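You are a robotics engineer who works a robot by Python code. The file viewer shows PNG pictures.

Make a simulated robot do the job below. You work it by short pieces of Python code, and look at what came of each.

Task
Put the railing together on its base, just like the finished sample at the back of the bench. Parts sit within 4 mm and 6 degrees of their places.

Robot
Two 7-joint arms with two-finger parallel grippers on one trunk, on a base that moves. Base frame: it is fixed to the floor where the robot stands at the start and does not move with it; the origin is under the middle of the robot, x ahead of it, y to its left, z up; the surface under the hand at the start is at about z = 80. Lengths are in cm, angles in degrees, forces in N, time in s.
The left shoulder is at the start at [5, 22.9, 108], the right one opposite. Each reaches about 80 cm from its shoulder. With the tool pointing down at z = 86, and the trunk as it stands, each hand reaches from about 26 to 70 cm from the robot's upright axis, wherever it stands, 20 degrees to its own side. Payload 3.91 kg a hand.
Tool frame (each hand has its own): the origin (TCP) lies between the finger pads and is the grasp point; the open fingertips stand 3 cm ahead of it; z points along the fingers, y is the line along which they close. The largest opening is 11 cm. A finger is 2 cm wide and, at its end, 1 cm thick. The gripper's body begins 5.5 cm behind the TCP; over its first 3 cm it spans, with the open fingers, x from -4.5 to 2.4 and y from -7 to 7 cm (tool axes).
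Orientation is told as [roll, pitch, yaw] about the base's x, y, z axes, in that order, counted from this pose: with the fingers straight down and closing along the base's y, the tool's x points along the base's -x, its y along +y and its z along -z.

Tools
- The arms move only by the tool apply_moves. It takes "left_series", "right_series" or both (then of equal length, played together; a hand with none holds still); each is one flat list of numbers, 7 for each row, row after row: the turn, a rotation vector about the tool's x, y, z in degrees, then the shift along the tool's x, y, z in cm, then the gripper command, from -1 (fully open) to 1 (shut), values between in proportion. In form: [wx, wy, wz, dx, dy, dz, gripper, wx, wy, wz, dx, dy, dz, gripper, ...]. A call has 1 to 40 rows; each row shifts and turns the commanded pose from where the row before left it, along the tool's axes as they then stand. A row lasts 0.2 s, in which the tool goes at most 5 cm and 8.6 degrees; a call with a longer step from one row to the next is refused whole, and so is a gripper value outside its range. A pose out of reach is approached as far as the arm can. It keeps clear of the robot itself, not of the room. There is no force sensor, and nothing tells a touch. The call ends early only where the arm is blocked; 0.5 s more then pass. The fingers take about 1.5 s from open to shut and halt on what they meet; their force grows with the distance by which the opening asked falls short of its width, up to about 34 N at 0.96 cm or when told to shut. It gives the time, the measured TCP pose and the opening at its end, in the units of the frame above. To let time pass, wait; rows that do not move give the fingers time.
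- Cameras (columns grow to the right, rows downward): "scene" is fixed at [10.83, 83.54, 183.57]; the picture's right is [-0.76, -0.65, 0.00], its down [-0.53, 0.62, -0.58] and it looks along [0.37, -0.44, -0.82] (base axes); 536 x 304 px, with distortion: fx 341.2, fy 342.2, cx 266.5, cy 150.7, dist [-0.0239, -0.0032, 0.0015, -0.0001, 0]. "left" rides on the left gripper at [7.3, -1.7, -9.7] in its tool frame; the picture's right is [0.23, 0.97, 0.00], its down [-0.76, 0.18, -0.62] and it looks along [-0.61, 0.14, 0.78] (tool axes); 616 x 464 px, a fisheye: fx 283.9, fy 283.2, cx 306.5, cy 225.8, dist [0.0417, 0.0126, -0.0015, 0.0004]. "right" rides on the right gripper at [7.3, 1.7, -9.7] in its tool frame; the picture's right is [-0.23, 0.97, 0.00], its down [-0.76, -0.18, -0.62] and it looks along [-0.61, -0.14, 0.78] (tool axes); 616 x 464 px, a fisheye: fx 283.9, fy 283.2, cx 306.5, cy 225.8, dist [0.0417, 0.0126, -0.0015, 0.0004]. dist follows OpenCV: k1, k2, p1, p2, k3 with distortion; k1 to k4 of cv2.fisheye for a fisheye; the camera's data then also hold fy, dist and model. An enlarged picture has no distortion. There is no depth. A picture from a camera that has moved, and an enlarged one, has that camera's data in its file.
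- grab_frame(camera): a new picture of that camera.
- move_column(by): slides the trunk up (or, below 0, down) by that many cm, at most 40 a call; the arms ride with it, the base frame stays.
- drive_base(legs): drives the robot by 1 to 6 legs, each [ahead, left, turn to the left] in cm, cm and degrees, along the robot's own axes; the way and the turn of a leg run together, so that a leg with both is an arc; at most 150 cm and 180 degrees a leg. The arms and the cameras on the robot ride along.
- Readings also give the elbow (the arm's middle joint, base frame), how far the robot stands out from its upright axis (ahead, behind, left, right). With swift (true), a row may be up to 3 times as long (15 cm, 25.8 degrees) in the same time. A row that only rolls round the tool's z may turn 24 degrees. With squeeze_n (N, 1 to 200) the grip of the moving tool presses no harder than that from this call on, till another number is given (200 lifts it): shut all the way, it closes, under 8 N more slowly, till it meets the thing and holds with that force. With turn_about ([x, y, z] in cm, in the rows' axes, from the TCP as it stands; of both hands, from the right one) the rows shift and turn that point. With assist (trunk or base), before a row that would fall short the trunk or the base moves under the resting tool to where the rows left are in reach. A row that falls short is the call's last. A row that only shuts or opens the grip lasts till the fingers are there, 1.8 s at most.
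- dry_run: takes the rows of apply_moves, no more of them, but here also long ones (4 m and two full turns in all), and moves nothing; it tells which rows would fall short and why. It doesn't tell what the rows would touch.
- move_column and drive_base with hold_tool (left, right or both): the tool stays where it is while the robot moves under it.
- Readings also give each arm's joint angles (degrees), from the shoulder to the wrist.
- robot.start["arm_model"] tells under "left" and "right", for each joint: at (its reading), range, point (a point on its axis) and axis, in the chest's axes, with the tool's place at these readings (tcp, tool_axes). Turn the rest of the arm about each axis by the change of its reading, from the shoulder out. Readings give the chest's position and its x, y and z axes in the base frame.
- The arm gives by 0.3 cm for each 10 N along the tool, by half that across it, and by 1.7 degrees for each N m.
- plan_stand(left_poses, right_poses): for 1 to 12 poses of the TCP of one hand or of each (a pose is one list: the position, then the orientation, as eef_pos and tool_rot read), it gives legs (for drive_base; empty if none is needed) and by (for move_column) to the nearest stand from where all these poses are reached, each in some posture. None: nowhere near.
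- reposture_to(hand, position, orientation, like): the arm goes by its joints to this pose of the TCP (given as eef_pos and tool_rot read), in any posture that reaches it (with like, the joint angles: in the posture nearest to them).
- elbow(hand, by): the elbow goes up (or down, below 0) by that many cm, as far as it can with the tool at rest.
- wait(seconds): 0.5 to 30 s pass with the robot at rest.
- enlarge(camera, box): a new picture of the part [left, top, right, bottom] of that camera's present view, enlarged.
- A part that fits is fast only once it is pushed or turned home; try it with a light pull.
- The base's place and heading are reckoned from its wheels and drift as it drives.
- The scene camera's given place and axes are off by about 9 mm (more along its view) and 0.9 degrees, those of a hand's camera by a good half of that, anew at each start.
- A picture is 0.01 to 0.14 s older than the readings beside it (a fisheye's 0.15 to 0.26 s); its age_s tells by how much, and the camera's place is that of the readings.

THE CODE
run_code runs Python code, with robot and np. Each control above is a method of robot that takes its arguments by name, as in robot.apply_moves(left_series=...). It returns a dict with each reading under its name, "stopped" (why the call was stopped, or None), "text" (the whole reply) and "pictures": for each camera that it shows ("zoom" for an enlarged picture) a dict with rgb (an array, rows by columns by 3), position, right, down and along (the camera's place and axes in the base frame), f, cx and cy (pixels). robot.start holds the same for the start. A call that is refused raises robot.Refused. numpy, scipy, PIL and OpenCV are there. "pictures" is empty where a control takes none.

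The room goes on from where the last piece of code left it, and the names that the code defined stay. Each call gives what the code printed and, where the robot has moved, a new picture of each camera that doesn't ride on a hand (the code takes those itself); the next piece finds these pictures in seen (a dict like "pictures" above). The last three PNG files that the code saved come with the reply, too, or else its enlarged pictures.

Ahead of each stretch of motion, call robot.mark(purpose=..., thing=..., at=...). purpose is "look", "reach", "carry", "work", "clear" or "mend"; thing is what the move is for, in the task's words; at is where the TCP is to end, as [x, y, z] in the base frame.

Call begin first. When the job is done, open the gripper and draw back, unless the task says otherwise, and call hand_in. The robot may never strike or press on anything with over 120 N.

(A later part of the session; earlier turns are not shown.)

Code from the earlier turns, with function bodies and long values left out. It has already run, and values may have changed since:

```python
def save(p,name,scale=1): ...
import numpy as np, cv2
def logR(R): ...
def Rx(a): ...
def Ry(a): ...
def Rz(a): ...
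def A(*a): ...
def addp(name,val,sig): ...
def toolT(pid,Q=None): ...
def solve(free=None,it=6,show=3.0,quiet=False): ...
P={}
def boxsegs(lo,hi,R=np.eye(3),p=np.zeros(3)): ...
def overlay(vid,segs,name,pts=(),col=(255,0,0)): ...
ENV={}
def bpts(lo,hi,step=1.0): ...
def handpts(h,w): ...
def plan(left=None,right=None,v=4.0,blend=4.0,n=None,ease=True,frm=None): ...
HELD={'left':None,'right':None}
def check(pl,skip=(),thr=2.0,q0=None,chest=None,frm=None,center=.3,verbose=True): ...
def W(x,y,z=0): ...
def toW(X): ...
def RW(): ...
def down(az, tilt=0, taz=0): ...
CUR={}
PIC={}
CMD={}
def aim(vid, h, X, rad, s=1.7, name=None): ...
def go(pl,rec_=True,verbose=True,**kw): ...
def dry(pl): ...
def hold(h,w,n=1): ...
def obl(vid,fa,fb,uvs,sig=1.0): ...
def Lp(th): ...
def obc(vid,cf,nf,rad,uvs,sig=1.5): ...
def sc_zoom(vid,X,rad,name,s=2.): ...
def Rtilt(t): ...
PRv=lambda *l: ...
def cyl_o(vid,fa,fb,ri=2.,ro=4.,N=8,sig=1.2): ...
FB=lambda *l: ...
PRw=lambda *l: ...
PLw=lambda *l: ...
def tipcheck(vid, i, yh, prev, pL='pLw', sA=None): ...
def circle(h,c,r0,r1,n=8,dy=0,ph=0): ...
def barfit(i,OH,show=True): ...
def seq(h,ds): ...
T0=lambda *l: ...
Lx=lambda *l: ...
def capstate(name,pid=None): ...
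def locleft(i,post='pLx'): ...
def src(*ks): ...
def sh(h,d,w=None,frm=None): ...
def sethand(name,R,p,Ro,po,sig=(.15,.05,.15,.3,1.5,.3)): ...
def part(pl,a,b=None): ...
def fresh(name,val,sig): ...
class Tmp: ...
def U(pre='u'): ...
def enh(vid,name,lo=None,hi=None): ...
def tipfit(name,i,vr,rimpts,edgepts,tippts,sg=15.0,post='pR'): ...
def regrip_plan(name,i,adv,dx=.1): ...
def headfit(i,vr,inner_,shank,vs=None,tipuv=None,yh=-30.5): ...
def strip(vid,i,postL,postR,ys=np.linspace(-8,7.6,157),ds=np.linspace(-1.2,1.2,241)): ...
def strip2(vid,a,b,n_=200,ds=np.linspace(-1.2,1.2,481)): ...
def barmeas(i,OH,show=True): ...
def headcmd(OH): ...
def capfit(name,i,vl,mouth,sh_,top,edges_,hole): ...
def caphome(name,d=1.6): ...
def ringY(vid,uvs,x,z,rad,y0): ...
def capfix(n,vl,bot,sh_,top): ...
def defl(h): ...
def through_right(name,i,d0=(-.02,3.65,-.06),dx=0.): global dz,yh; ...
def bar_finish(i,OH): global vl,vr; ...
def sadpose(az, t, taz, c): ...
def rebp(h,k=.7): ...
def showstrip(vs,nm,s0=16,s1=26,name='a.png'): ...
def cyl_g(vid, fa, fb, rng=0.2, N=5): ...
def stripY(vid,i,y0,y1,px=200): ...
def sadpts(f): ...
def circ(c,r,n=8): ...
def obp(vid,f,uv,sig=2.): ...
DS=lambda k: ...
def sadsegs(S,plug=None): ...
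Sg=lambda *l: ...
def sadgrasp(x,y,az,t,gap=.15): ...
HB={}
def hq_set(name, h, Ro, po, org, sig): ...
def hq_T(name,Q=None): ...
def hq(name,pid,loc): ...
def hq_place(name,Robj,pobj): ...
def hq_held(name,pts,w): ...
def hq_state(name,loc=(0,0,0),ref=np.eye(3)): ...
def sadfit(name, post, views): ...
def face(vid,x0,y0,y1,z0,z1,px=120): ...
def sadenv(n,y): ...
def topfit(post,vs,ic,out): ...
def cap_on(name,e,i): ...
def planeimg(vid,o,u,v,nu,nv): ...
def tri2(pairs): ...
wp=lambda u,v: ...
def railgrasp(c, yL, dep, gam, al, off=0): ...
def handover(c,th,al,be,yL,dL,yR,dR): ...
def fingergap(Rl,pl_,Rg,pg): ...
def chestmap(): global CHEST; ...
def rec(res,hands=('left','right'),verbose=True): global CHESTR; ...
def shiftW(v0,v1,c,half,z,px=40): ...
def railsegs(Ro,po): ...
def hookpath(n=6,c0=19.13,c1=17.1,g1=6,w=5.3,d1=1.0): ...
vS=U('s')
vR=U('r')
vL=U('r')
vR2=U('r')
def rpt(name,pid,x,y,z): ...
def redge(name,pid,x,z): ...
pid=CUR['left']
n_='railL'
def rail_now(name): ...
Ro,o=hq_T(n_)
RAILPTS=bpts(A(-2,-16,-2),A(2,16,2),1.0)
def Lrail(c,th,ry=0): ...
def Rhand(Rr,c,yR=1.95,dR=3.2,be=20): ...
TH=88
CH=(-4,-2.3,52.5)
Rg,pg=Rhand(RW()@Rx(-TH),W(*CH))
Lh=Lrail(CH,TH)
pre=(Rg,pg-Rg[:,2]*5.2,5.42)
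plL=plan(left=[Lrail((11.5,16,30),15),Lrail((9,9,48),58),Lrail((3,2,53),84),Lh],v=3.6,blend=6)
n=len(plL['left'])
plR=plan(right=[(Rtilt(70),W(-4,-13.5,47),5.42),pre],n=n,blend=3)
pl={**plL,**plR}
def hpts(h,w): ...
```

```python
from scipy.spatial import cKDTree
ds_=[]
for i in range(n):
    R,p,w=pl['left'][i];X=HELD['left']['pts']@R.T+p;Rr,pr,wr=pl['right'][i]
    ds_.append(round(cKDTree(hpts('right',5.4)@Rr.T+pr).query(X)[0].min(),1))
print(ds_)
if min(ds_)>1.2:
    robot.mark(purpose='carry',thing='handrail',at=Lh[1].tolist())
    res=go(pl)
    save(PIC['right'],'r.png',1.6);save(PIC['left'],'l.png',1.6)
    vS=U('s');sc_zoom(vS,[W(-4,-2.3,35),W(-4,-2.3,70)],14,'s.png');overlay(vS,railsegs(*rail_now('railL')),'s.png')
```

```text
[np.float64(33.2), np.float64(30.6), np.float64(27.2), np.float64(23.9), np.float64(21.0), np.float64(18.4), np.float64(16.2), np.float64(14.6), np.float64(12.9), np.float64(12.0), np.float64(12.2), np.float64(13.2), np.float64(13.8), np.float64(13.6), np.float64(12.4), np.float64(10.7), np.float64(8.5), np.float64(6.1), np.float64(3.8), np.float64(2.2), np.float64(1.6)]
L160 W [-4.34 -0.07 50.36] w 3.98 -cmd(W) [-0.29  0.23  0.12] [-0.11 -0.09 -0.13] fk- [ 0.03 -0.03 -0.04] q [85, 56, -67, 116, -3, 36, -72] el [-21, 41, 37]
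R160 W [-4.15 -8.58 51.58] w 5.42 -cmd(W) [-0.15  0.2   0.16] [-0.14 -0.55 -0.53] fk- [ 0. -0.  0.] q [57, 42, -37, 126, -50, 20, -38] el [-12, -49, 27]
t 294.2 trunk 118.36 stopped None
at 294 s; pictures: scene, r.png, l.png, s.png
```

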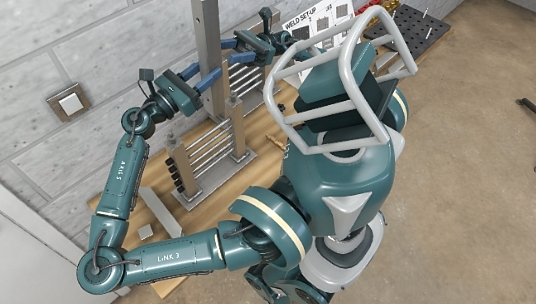

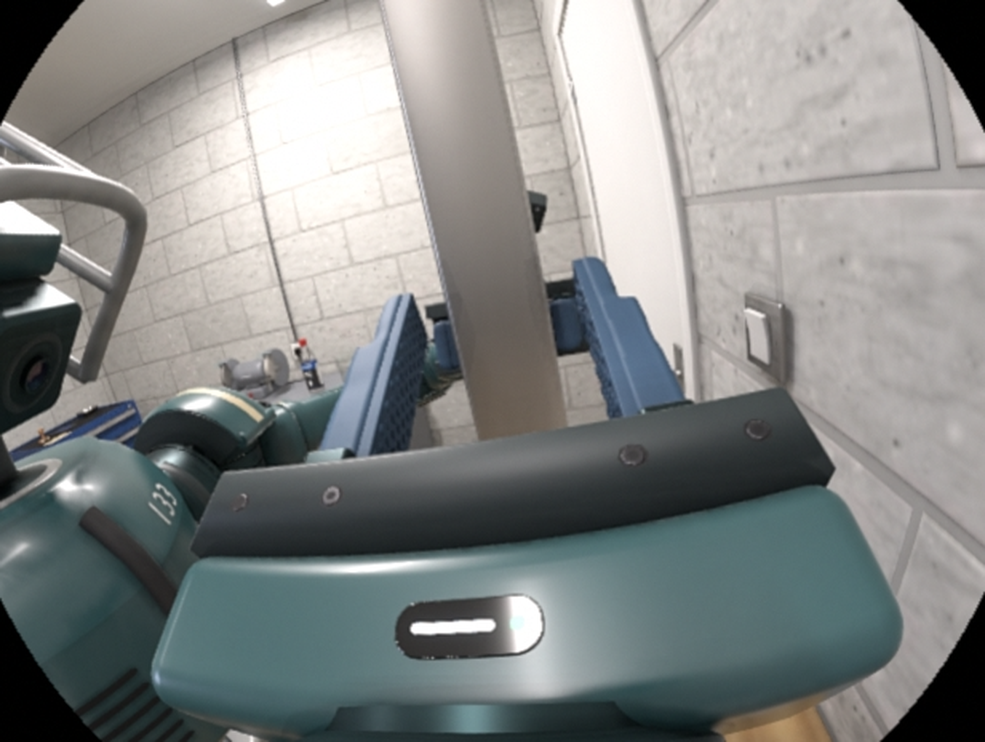

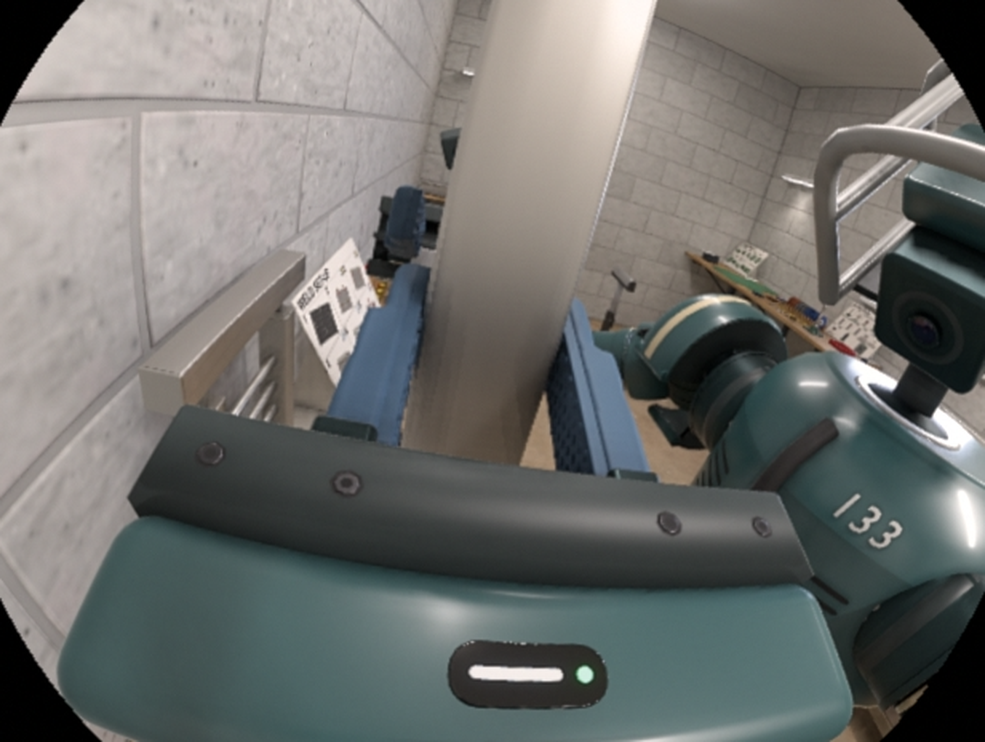

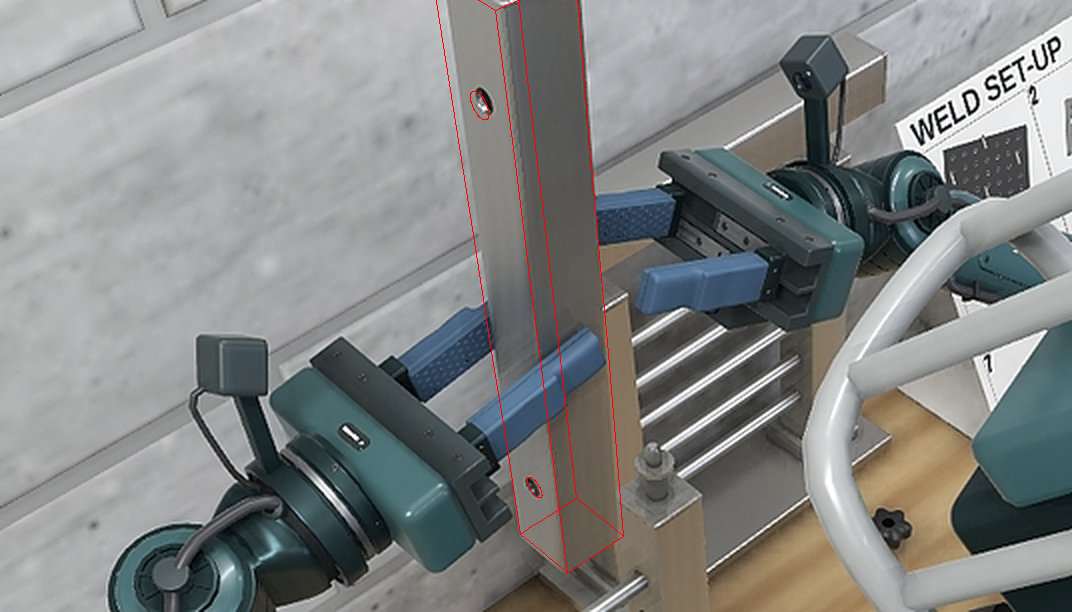

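```python
Rn,pn=rail_now('railL');print(np.round(toW(pn),2),np.round(logR(RW().T@Rn),1))
vR=U('r');aim(vR,'right',[pn+Rn@A(a,b,-2) for a in(-4,4) for b in (-14,4)],5,1.5,'a.png');overlay(vR,railsegs(Rn,pn),'a.png')
vL=U('r');aim(vL,'left',[pn+Rn@A(a,b,2) for a in(-4,4) for b in (-9,6)],5,1.5,'b.png');overlay(vL,railsegs(Rn,pn),'b.png')
vS2=U('s');sc_zoom(vS2,[pn+Rn@A(0,-16,0),pn+Rn@A(0,16,0)],4,'s.png');overlay(vS2,railsegs(Rn,pn),'s.png')
```

```text
[-4.29 -2.06 52.62] [-88.1   0.   -0.2]
at 294 s; pictures: a.png, b.png, s.png
```

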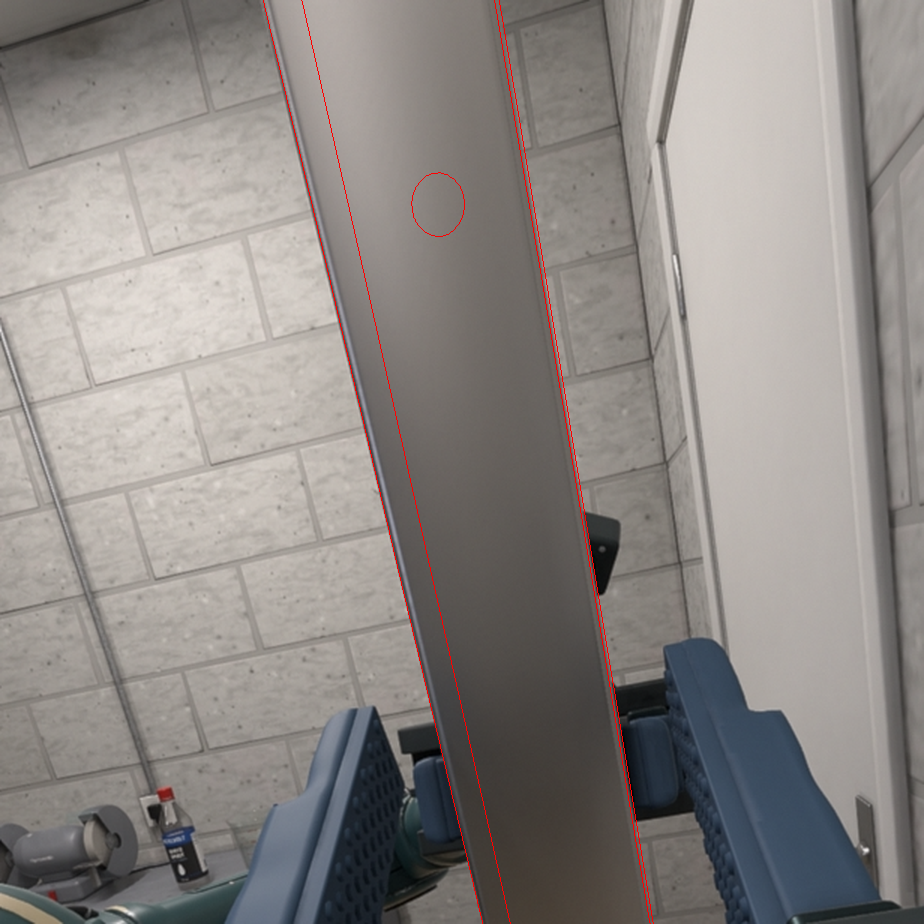

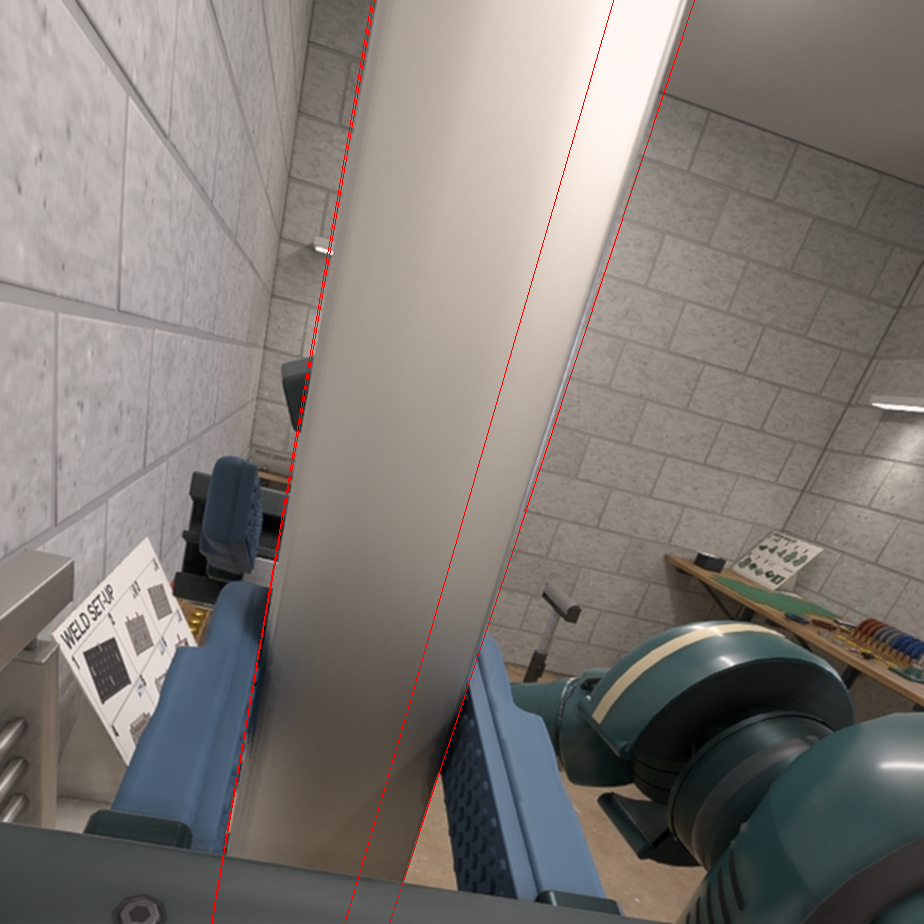

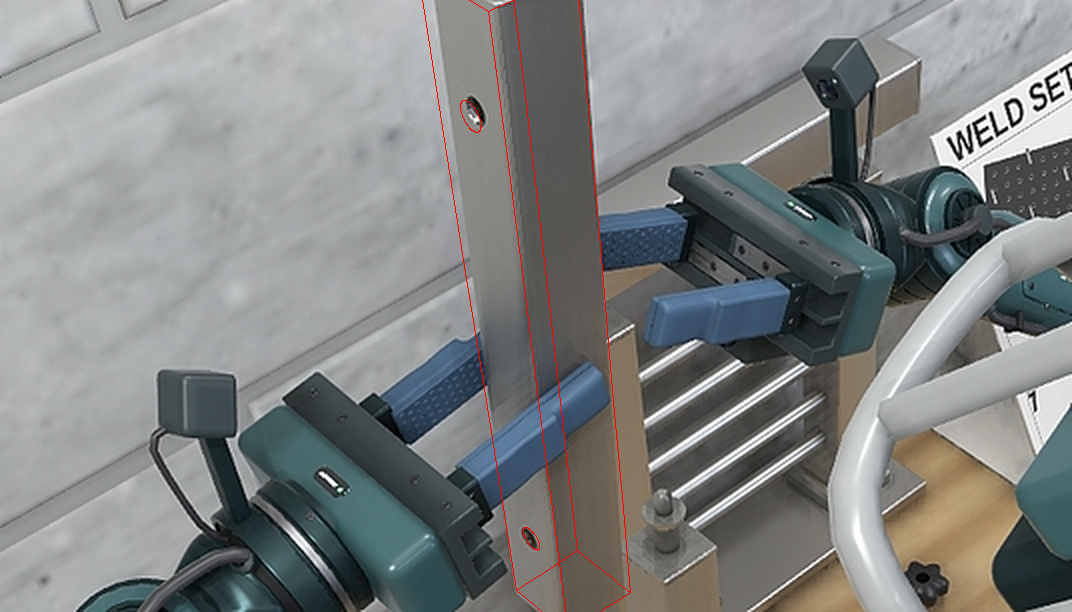

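```python
Rg,pg=Rhand(Rn,pn)
Rm,pm=toolT(CUR['right']);dR_=CMD['right'][0]@Rm.T;dp=CMD['right'][1]-pm
tg=(dR_@Rg,pg+dp*.8+RW()@A(-.03,0,0),5.42)
pl=plan(right=[tg],v=1.8)
robot.mark(purpose='reach',thing='handrail',at=tg[1].tolist())
res=go(pl)
Rm,pm=toolT(CUR['right']);print('err',np.round((pm-pg)@RW(),2),np.round(logR(Rm@Rg.T)@RW(),2))
Rn,pn=rail_now('railL')
vR=U('r');aim(vR,'right',[pn+Rn@A(a,b,-2) for a in(-4,4) for b in (-12,2)],5,1.5,'a.png');overlay(vR,railsegs(Rn,pn),'a.png')
vS2=U('s');sc_zoom(vS2,[pn+Rn@A(0,-5,0),pn+Rn@A(0,5,0)],14,'s.png')
```

```text
L161 W [-4.32 -0.09 50.32] w 3.98 -cmd(W) [-0.27  0.22  0.08] [-0.12 -0.1  -0.04] fk- [ 0.05 -0.01 -0.04] q [85, 56, -67, 116, -3, 35, -72] el [-22, 41, 37]
R161 W [-4.48 -3.75 53.45] w 5.42 -cmd(W) [-0.27  0.12  0.09] [ 0.2  -0.63 -0.41] fk- [ 0.02 -0.03  0.02] q [70, 38, -50, 123, -56, 10, -31] el [-9, -46, 31]
t 295.7 trunk 118.31 stopped None
err [-0.18 -0.04 -0.04] [ 0.34 -0.08  0.12]
at 296 s; pictures: scene, a.png, s.png
```

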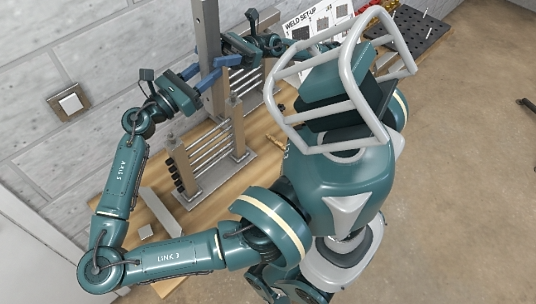

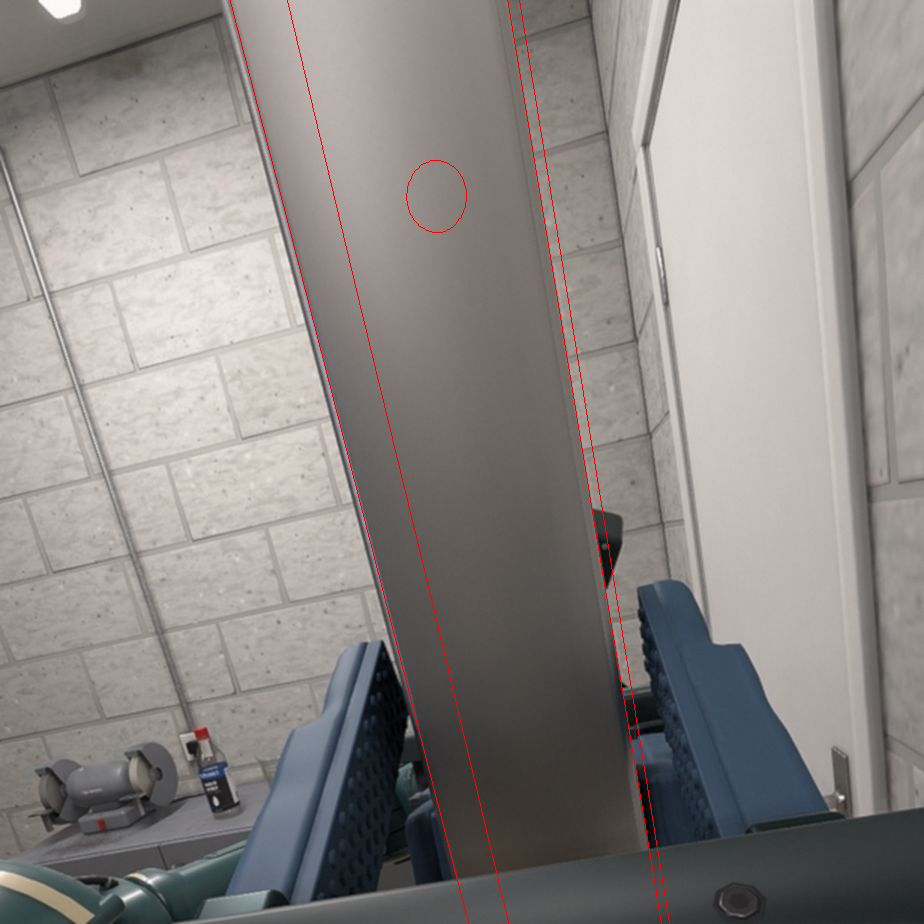

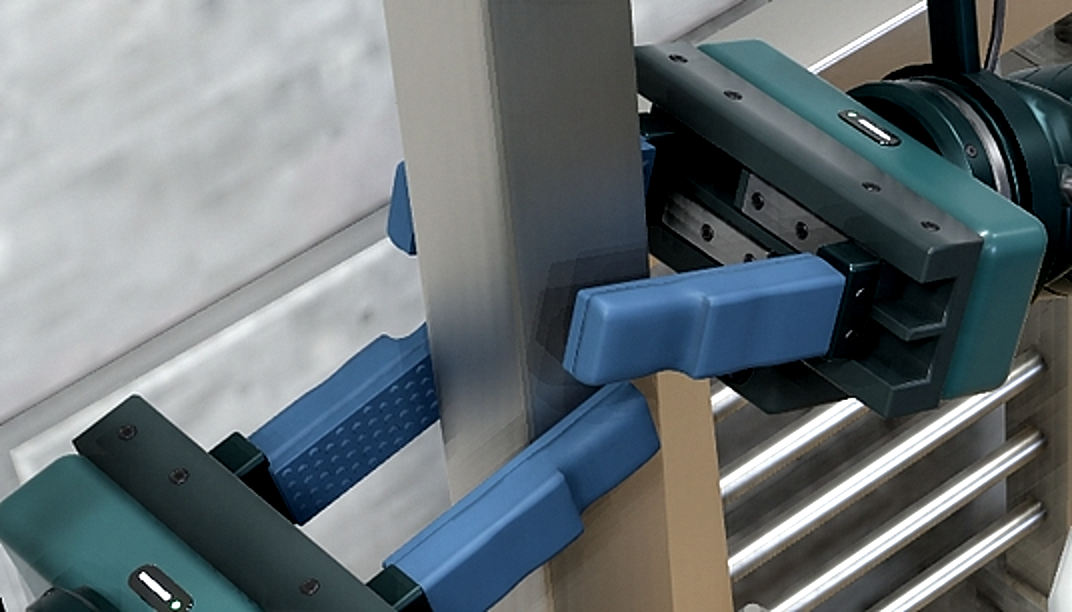

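```python
res=go(hold('right',0.0),squeeze_n=200)
Rn,pn=rail_now('railL');print(np.round(toW(pn),2),np.round(logR(RW().T@Rn),1))
hq_set('railR','right',Rn@Rx(180),pn,(0,1.2,0),A(.3,.3,.3,2,2,2))
Ro,o=hq_T('railR');print('tips in rail',np.round((A(0,0,3)-o)@Ro,2),np.round(Ro.T,3))
print(P['endL'],toW(A(*P['endL'][:2],80)),P['endL'][2]-P['base'][2])
vS=U('s');sc_zoom(vS,[W(-1.6,30.1,1.5)],12,'s.png')
```

```text
L162 W [-4.32 -0.11 50.16] w 3.98 -cmd(W) [-0.27  0.19 -0.08] [ 0.01 -0.12  0.18] fk- [0.   0.01 0.01] q [85, 56, -67, 116, -4, 35, -72] el [-22, 41, 37]
R162 W [-4.31 -3.88 53.52] w 4.01 -cmd(W) [-0.1  -0.01  0.15] [ 0.07 -0.39 -0.76] fk- [-0.1   0.07 -0.02] q [71, 39, -51, 123, -56, 10, -30] el [-9, -47, 31]
t 296.7 trunk 118.29 stopped None
[-4.26 -2.11 52.42] [-88.   -0.2   0.1]
tips in rail [-0.02  2.19 -1.08] [[-0.001  1.     0.01 ]
 [ 0.939 -0.003  0.343]
 [ 0.344  0.01  -0.939]]
[ 65.465  77.253 -20.533] [-1.607 30.162 -0.029] -16.229712093009216
at 297 s; pictures: scene, s.png
```

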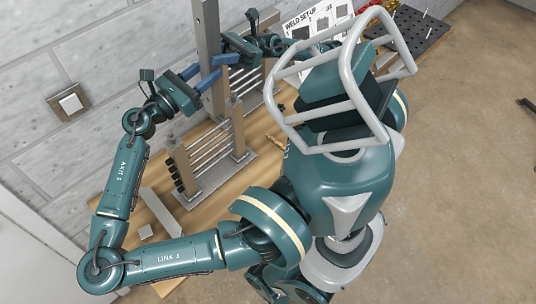

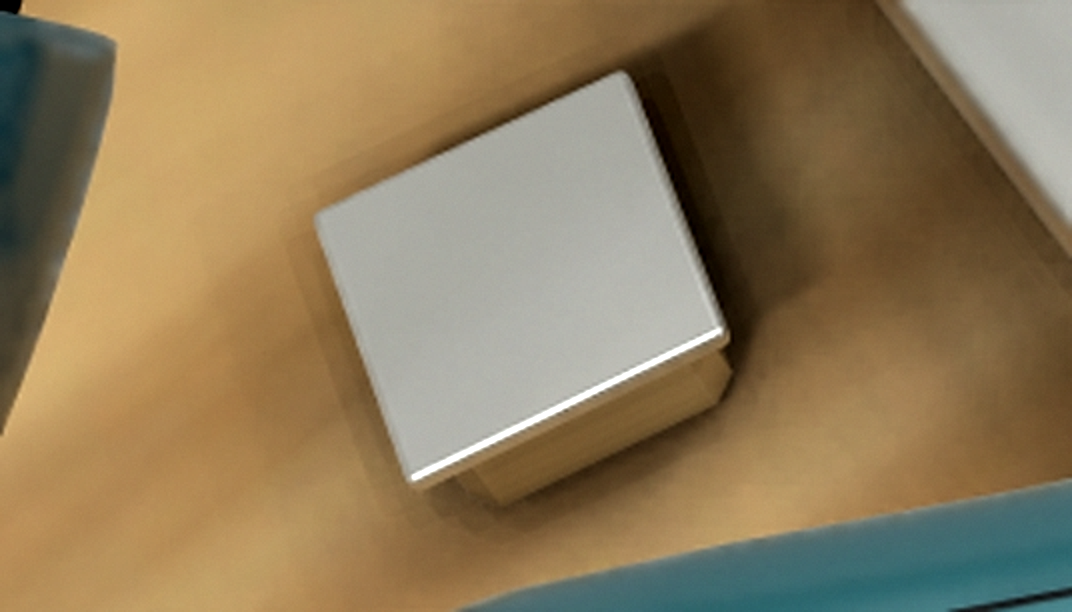

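```python
vS2=U('s');sc_zoom(vS2,[pn+Rn@A(0,-3,0),pn+Rn@A(0,3,0)],12,'s.png')
HELD['left']=None;hq_held('railR',RAILPTS,4.0)
def Rrail(c,th,ry=0,rz=0): R,p=hq_place('railR',RW()@Rz(rz)@Ry(ry)@Rx(th),W(*c));return (R,p,0.)
ECZ=2.5
def ecgrasp(xy,az,dep): R=RW()@down(az);return R,W(xy[0],xy[1],ECZ-dep+3)
RgL,pgL=ecgrasp((-1.6,30.15),270-16.2,.8)
R0_,p0_,_=CMD['left']
f=dict(CMD);f['left']=(R0_,p0_,5.5)
hovL=(RgL,pgL+A(0,0,3.0),5.5)
a1=plan(left=[(R0_,p0_-R0_[:,2]*6,5.5),(Lp(70),W(-4,20,46),5.5),(RW()@Rz(-12)@Rx(-20)@down(270),W(-2,30,22),5.5),hovL],v=3.8,blend=5,frm=f)
n=len(a1['left']);print(n);k0=6
b1=plan(right=[Rrail((-3,-1.6,49.5),45),Rrail((-.3,-.1,41),4),Rrail((0,0,37.0),0)],n=n-k0,blend=4)
pl={'left':a1['left'],'right':[CMD['right']]*k0+b1['right']}
check(pl,thr=4.0,frm=f,skip=())
ds_=[]
for i in range(n):
    R,p,w=pl['right'][i];X=HELD['right']['pts']@R.T+p;Rr,pr,wr=pl['left'][i]
    ds_.append(round(float(cKDTree(hpts('left',5.5)@Rr.T+pr).query(X)[0].min()),1))
print(ds_);dry(pl)
```

```text
20
rows 20 ikerr {'left': 0.0, 'right': 0.0} self 0.6 ('finger', 'held', 0)
  near: ['r sadBp-held 1.1@19', 'r sadAp-held 1.1@19', 'r sadBd-held 2.6@19', 'r sadAd-held 2.6@19', 'l endL-finger 2.9@19', 'l mitreL-finger 3.6@19']
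  left q end [75.0, 67.0, -93.0, 102.0, -99.0, 75.0, -75.0] margin [77.0, 74.0, 54.0, 29.0, 65.0, 21.0, 91.0] elbow [41.0, 93.0, 115.0]
  right q end [116.0, 14.0, -89.0, 88.0, -62.0, 78.0, -10.0] margin [53.0, 37.0, 58.0, 22.0, 102.0, 36.0, 141.0] elbow [55.0, 13.0, 132.0]
[0.6, 0.7, 3.7, 6.9, 10.0, 13.1, 15.9, 18.6, 21.1, 23.9, 24.0, 23.5, 22.8, 21.8, 20.7, 19.8, 19.3, 18.7, 17.2, 16.4]
dry: every row is in reach
at 297 s; pictures: scene, s.png
```

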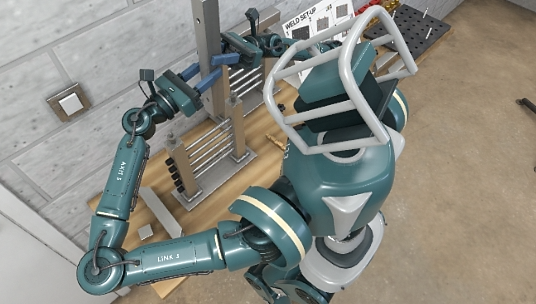

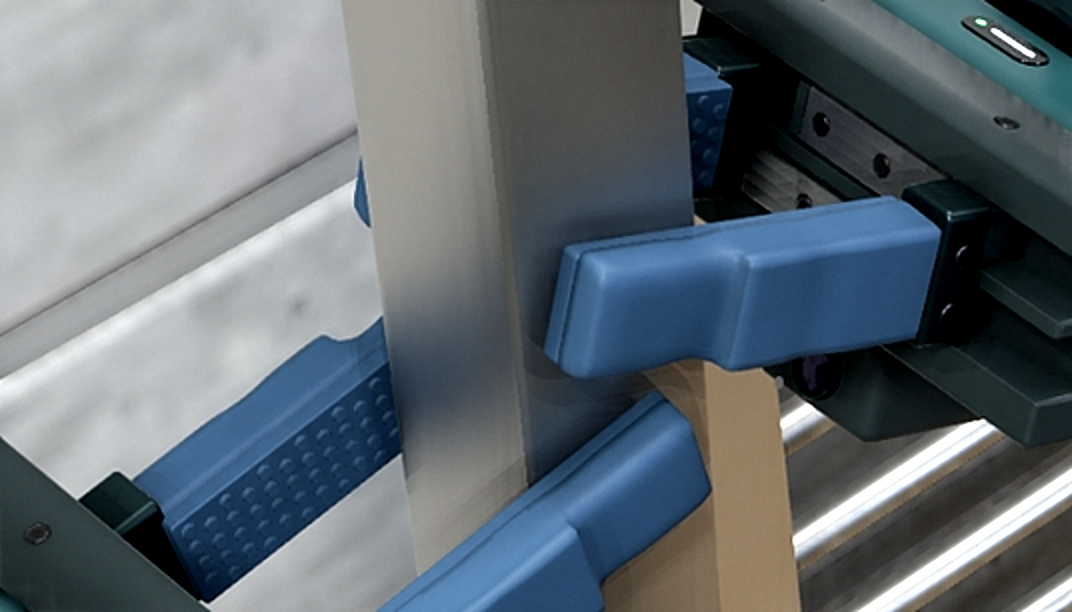

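```python
robot.mark(purpose='clear',thing='handrail',at=(p0_-R0_[:,2]*6).tolist())
res=go(hold('left',5.5))
Rn,pn=rail_now('railR');print(np.round(toW(pn),2),np.round(logR(RW().T@Rn),1))
vS2=U('s');sc_zoom(vS2,[pn+Rn@A(0,-16,0),pn+Rn@A(0,16,0)],4,'s.png');overlay(vS2,railsegs(Rn@Rx(180),pn),'s.png')
```

```text
L163 W [-4.24 -0.07 50.1 ] w 5.47 -cmd(W) [-0.19  0.24 -0.14] [-0.08 -0.13 -0.24] fk- [-0.01  0.    0.02] q [85, 56, -67, 116, -3, 36, -72] el [-22, 41, 37]
R163 W [-4.48 -3.9  53.32] w 4.02 -cmd(W) [-0.27 -0.04 -0.05] [-0.29 -0.49 -0.3 ] fk- [-0.    0.04 -0.03] q [70, 38, -50, 123, -56, 11, -31] el [-9, -47, 31]
t 298.2 trunk 118.28 stopped None
[-4.44 -2.14 52.2 ] [91.6  0.3  0.7]
at 298 s; pictures: scene, s.png
```

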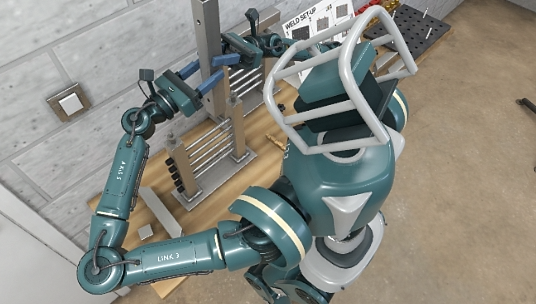

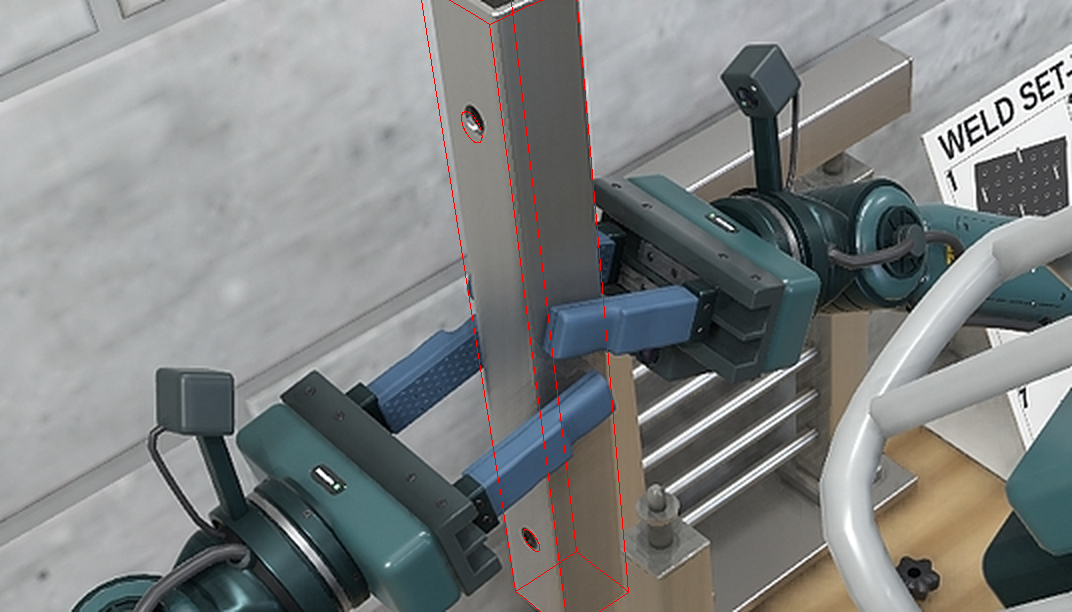

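```python
a1=plan(left=[(R0_,p0_-R0_[:,2]*6,5.5),(Lp(70),W(-4,20,46),5.5),(RW()@Rz(-12)@Rx(-20)@down(270),W(-2,30,22),5.5),hovL],v=3.8,blend=5)
n=len(a1['left']);k0=4
b1=plan(right=[Rrail((-3,-1.6,49.5),45),Rrail((-.3,-.1,41),4),Rrail((0.1,0,37.2),0)],n=n-k0,blend=4)
pl={'left':a1['left'],'right':[CMD['right']]*k0+b1['right']}
check(pl,thr=3.0)
ds_=[]
for i in range(n):
    R,p,w=pl['right'][i];X=HELD['right']['pts']@R.T+p;Rr,pr,wr=pl['left'][i]
    ds_.append(round(float(cKDTree(hpts('left',5.5)@Rr.T+pr).query(X)[0].min()),1))
print(ds_)
robot.mark(purpose='carry',thing='handrail',at=Rrail((0,0,34.4),0)[1].tolist())
res=go(pl)
Rn,pn=rail_now('railR');print(np.round(toW(pn),2),np.round(logR(RW().T@Rn),1))
save(PIC['right'],'r.png',1.6);save(PIC['left'],'l.png',1.6)
vS=U('s');sc_zoom(vS,[W(0,-16,33),W(0,16,33)],9,'s.png');overlay(vS,railsegs(Rn@Rx(180),pn),'s.png')
```

```text
rows 20 ikerr {'left': 0.0, 'right': 0.0} self 0.6 ('finger', 'held', 0)
  near: ['r sadBp-held 1.3@19', 'r sadAp-held 1.3@19', 'r sadBd-held 2.8@19', 'r sadAd-held 2.8@19', 'l endL-finger 2.9@19']
  left q end [75.0, 67.0, -93.0, 102.0, -99.0, 75.0, -75.0] margin [77.0, 74.0, 54.0, 29.0, 65.0, 21.0, 91.0] elbow [41.0, 93.0, 115.0]
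  right q end [116.0, 14.0, -88.0, 88.0, -63.0, 79.0, -10.0] margin [53.0, 37.0, 59.0, 22.0, 101.0, 36.0, 141.0] elbow [55.0, 13.0, 132.0]
[0.6, 0.7, 3.7, 6.9, 10.1, 13.5, 16.5, 19.0, 21.4, 22.2, 21.6, 20.9, 20.1, 19.3, 18.7, 18.4, 18.4, 18.4, 17.2, 16.5]
L164 W [-1.71 30.36  7.5 ] w 5.47 -cmd(W) [-0.11  0.21 -0.2 ] [-0.1  -0.05 -0.1 ] fk- [ 0.01  0.07 -0.01] q [75, 67, -93, 102, -99, 75, -75] el [-27, 44, 35]
R164 W [ 0.12  1.29 38.79] w 4.02 -cmd(W) [ 0.08  0.13 -0.14] [ 0.34 -0.45 -0.55] fk- [-0.01  0.01 -0.  ] q [117, 14, -90, 88, -62, 77, -9] el [-7, -34, 52]
t 303.2 trunk 118.31 stopped None
[ 0.18  0.14 37.05] [ 0.3 -0.5 -0.6]
at 303 s; pictures: scene, r.png, l.png, s.png
```

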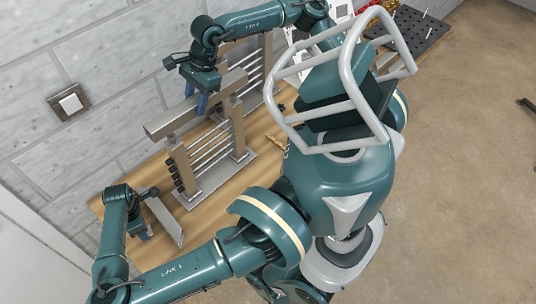

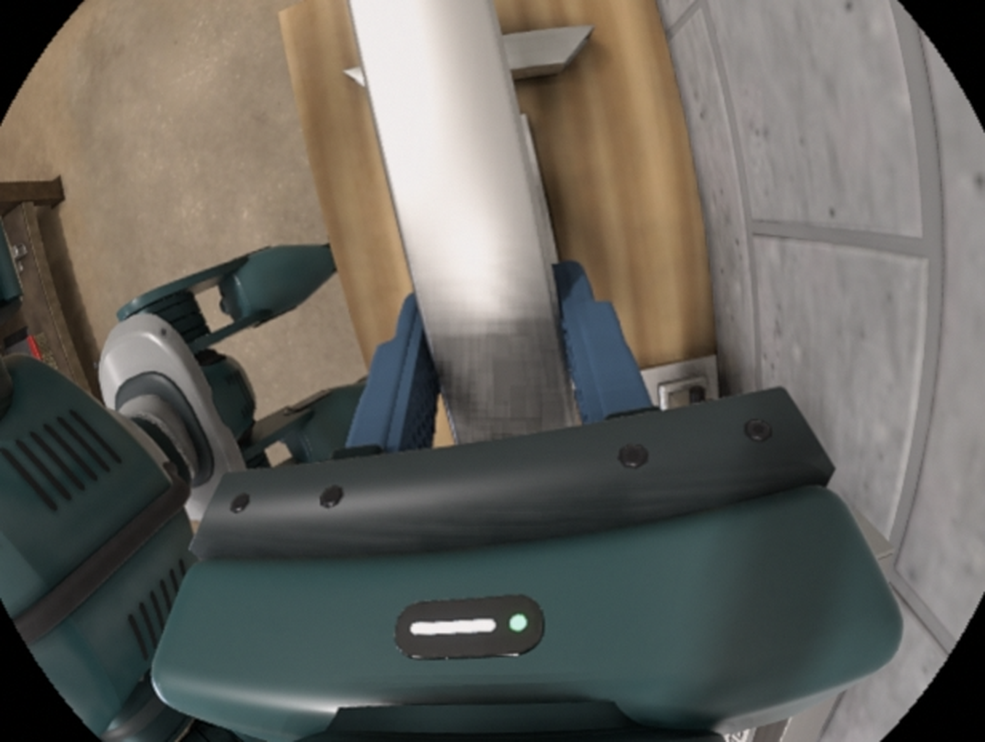

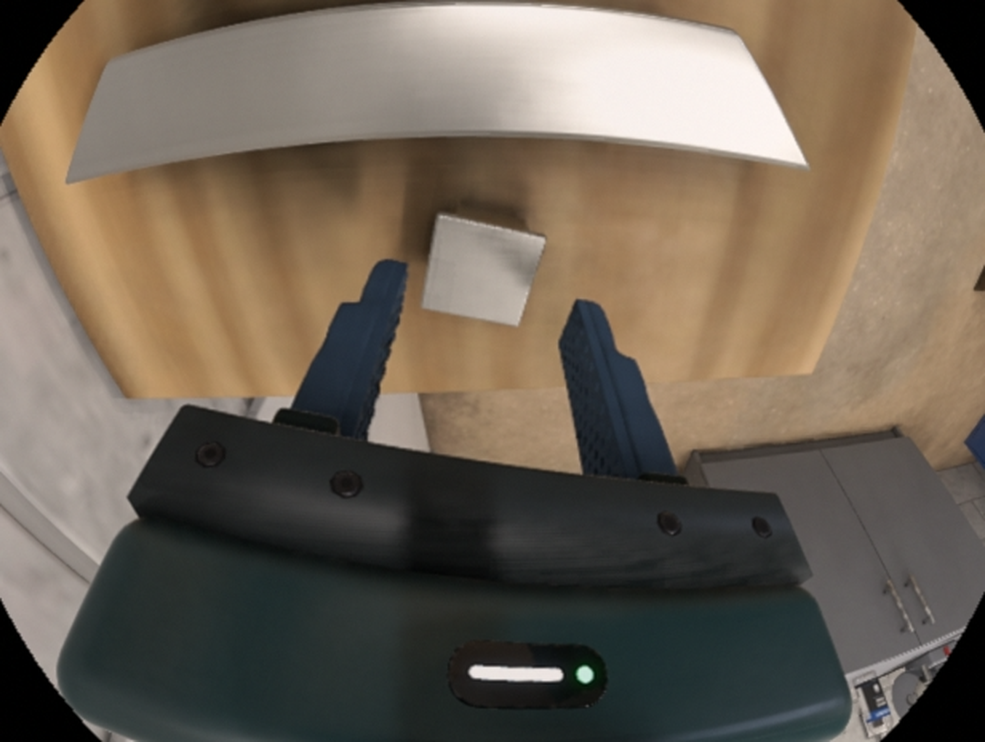

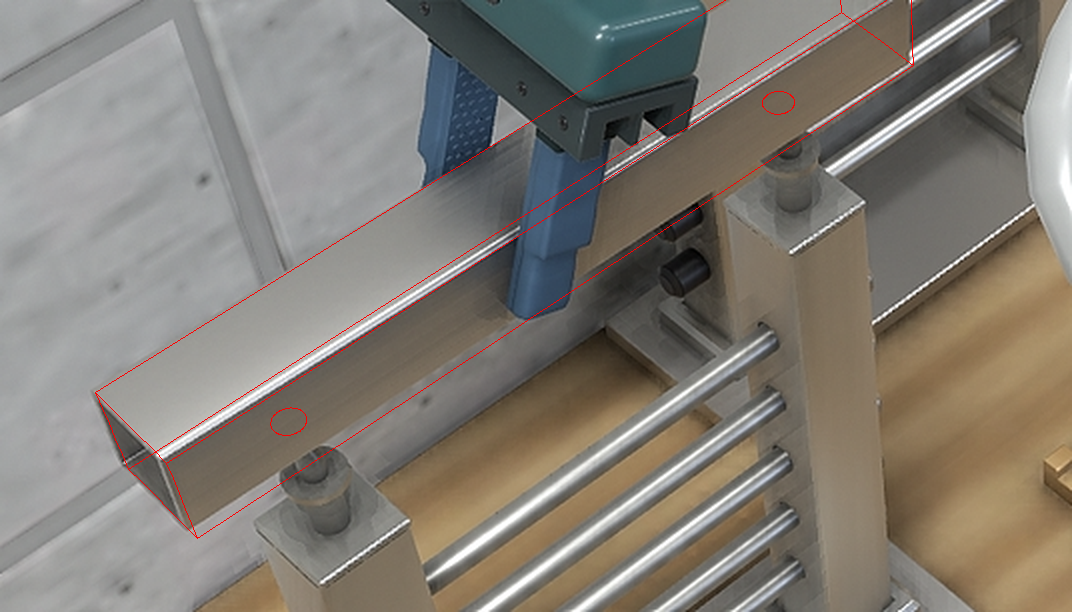

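```python
vE=U('e');aim(vE,'left',[W(-1.6+a,30.15+b,2.5) for a,b in((-2.5,-2.5),(2.5,2.5),(-2.5,2.5),(2.5,-2.5))],14,1.5,'a.png')
```

```text
at 303 s; pictures: a.png
```

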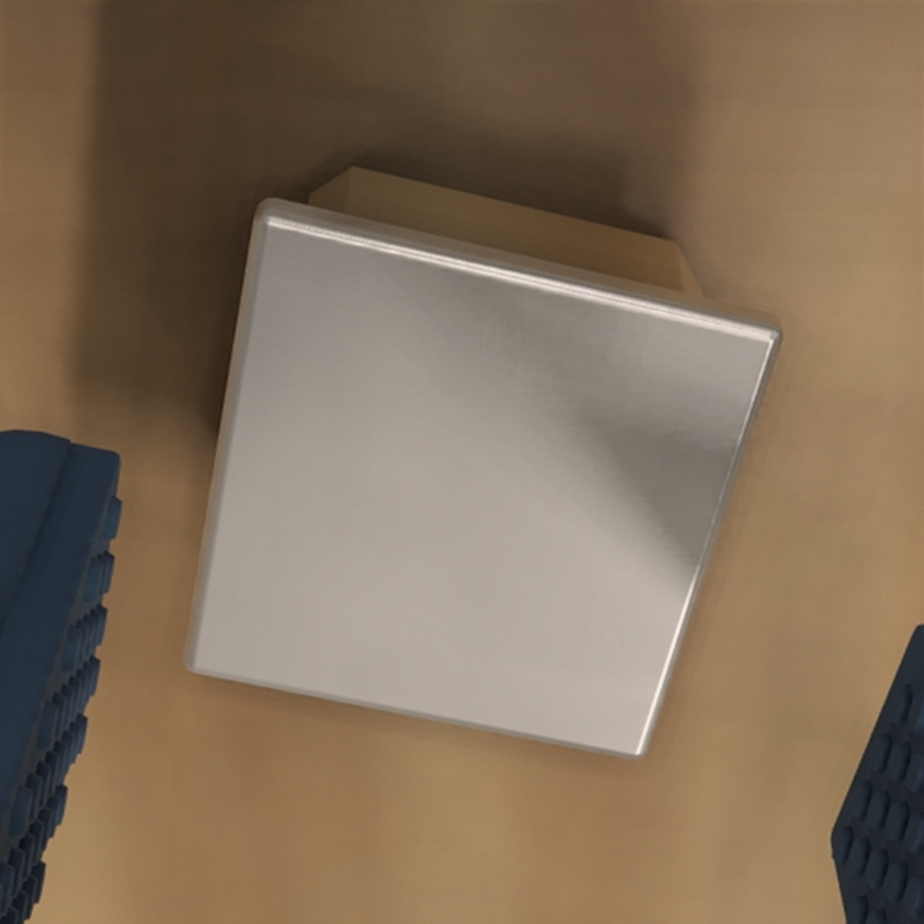

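```python
def ecpt(name,x,y,dz):
    # dz below the top of the plate; dz=None is the plug's foot on the bench
    def f(Q):
        e=Q[name];l=A(x,y,0)*(Q['dec'][0] if dz is not None else Q['dec'][2])
        return A(e[0],e[1],Q['zt'][0]+(Q['dec'][1]-dz if dz is not None else 0))+Rz(e[2])@l
    return f
addp('dec',A(2.0,2.5,1.45),A(.03,.15,.1));addp('ecL',P['endL'].copy(),A(.5,.5,4))
E=lambda x,y,dz:ecpt('ecL',x,y,dz)
with Tmp():
    obl(vE,E(1,-1,.2),E(1,1,.2),[(253,225),(218,450),(186,655)],1.)
    obl(vE,E(-1,-1,.15),E(-1,1,.15),[(779,350),(715,540),(648,748)],1.)
    obl(vE,E(-1,.985,.04),E(1,.985,.04),[(197,673),(632,759)],1.)
    obl(vE,E(-1,-.985,.3),E(1,-.985,.3),[(277,199),(768,314)],1.5)
    obp(vE,E(1,-1,None),(353,166),2.);obp(vE,E(-1,-1,None),(676,242),2.)
    solve(free=['ecL','dec'],quiet=True)
print(np.round(P['dec'],2),np.round(toW(A(*P['ecL'][:2],80)),2),P['ecL'][2]-P['base'][2])
def ecsegs(Ro,po):
    # origin in the middle of the plate's outer face, z out of that face
    h=P['dec'][0];return boxsegs(A(-h,-h,-.33),A(h,h,0),Ro,po)+boxsegs(A(-1.45,-1.45,-P['dec'][1]),A(1.45,1.45,-P['dec'][1]+.001),Ro,po)
overlay(vE,ecsegs(Rz(P['ecL'][2]),A(*P['ecL'][:2],P['zt'][0]+P['dec'][1])),'a.png')
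```

```text
[1.98 2.84 1.43] [-1.51 30.07 -0.03] -16.194191373942765
at 303 s; pictures: a.png
```

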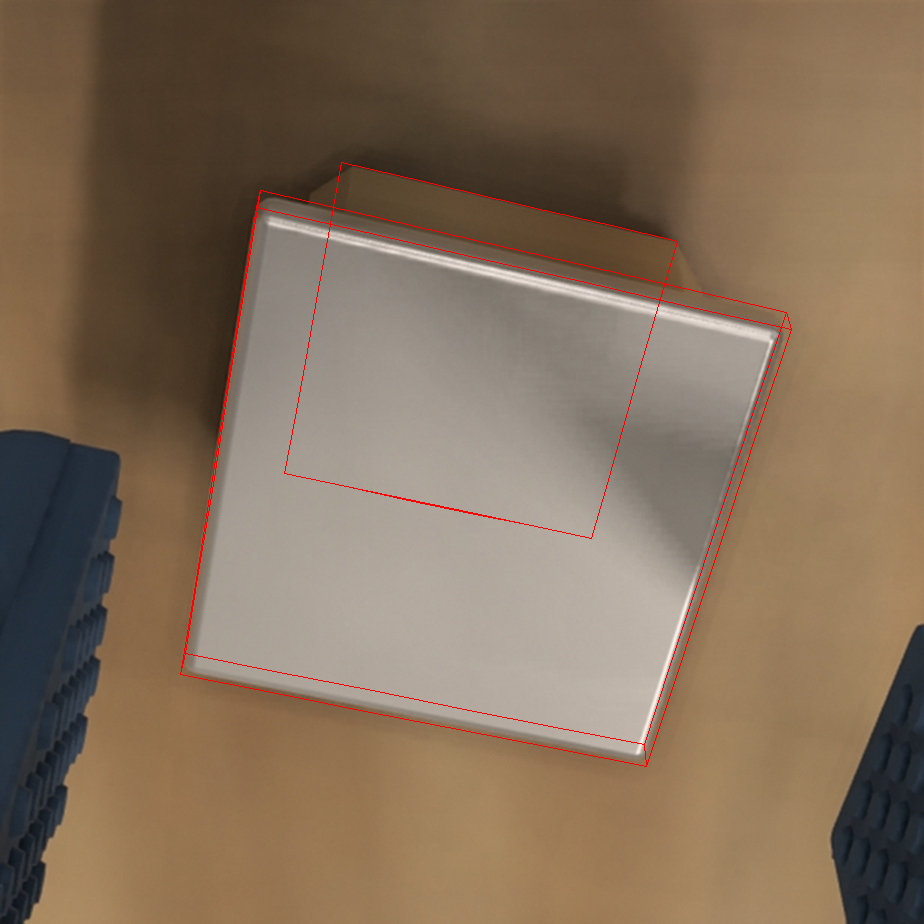

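```python
x_=toW(A(*P['ecL'][:2],80));ECZ=2.65
RgL,pgL=ecgrasp((x_[0],x_[1]),270-16.2,.85)
d_=defl('left');tg=(RgL,pgL-RW()@(d_*.8),5.5)
pl=plan(left=[tg],v=1.5);check(pl,skip=('endL',),thr=2)
robot.mark(purpose='reach',thing='left end cap',at=pgL.tolist())
res=go(pl);print(np.round(toW(pgL),2))
vE2=U('e');aim(vE2,'left',[W(-1.6+a,30.15+b,2.5) for a,b in((-2.5,-2.5),(2.5,2.5),(-2.5,2.5),(2.5,-2.5))],14,1.5,'a.png')
overlay(vE2,ecsegs(Rz(P['ecL'][2]),A(*P['ecL'][:2],P['zt'][0]+P['dec'][1])),'b.png')
```

```text
rows 2 ikerr {'left': 0.0} self 11.9 ('wrist2', 'held', 0)
  near: ['l table-finger 2.0@1']
  left q end [72.0, 65.0, -94.0, 100.0, -101.0, 72.0, -74.0] margin [96.0, 81.0, 53.0, 43.0, 63.0, 41.0, 98.0] elbow [42.0, 92.0, 114.0]
L165 W [-1.48 30.11  4.97] w 5.47 -cmd(W) [-0.06  0.21  0.  ] [-0.07 -0.08 -0.14] fk- [0.01 0.01 0.01] q [73, 66, -94, 100, -101, 72, -75] el [-27, 44, 34]
R165 W [ 0.13  1.29 38.78] w 4.02 -cmd(W) [ 0.08  0.12 -0.16] [ 0.34 -0.45 -0.56] fk- [-0.01  0.01 -0.02] q [117, 14, -90, 88, -62, 77, -9] el [-7, -34, 52]
t 304.0 trunk 118.29 stopped None
[-1.51 30.07  4.8 ]
at 304 s; pictures: scene, a.png, b.png
```

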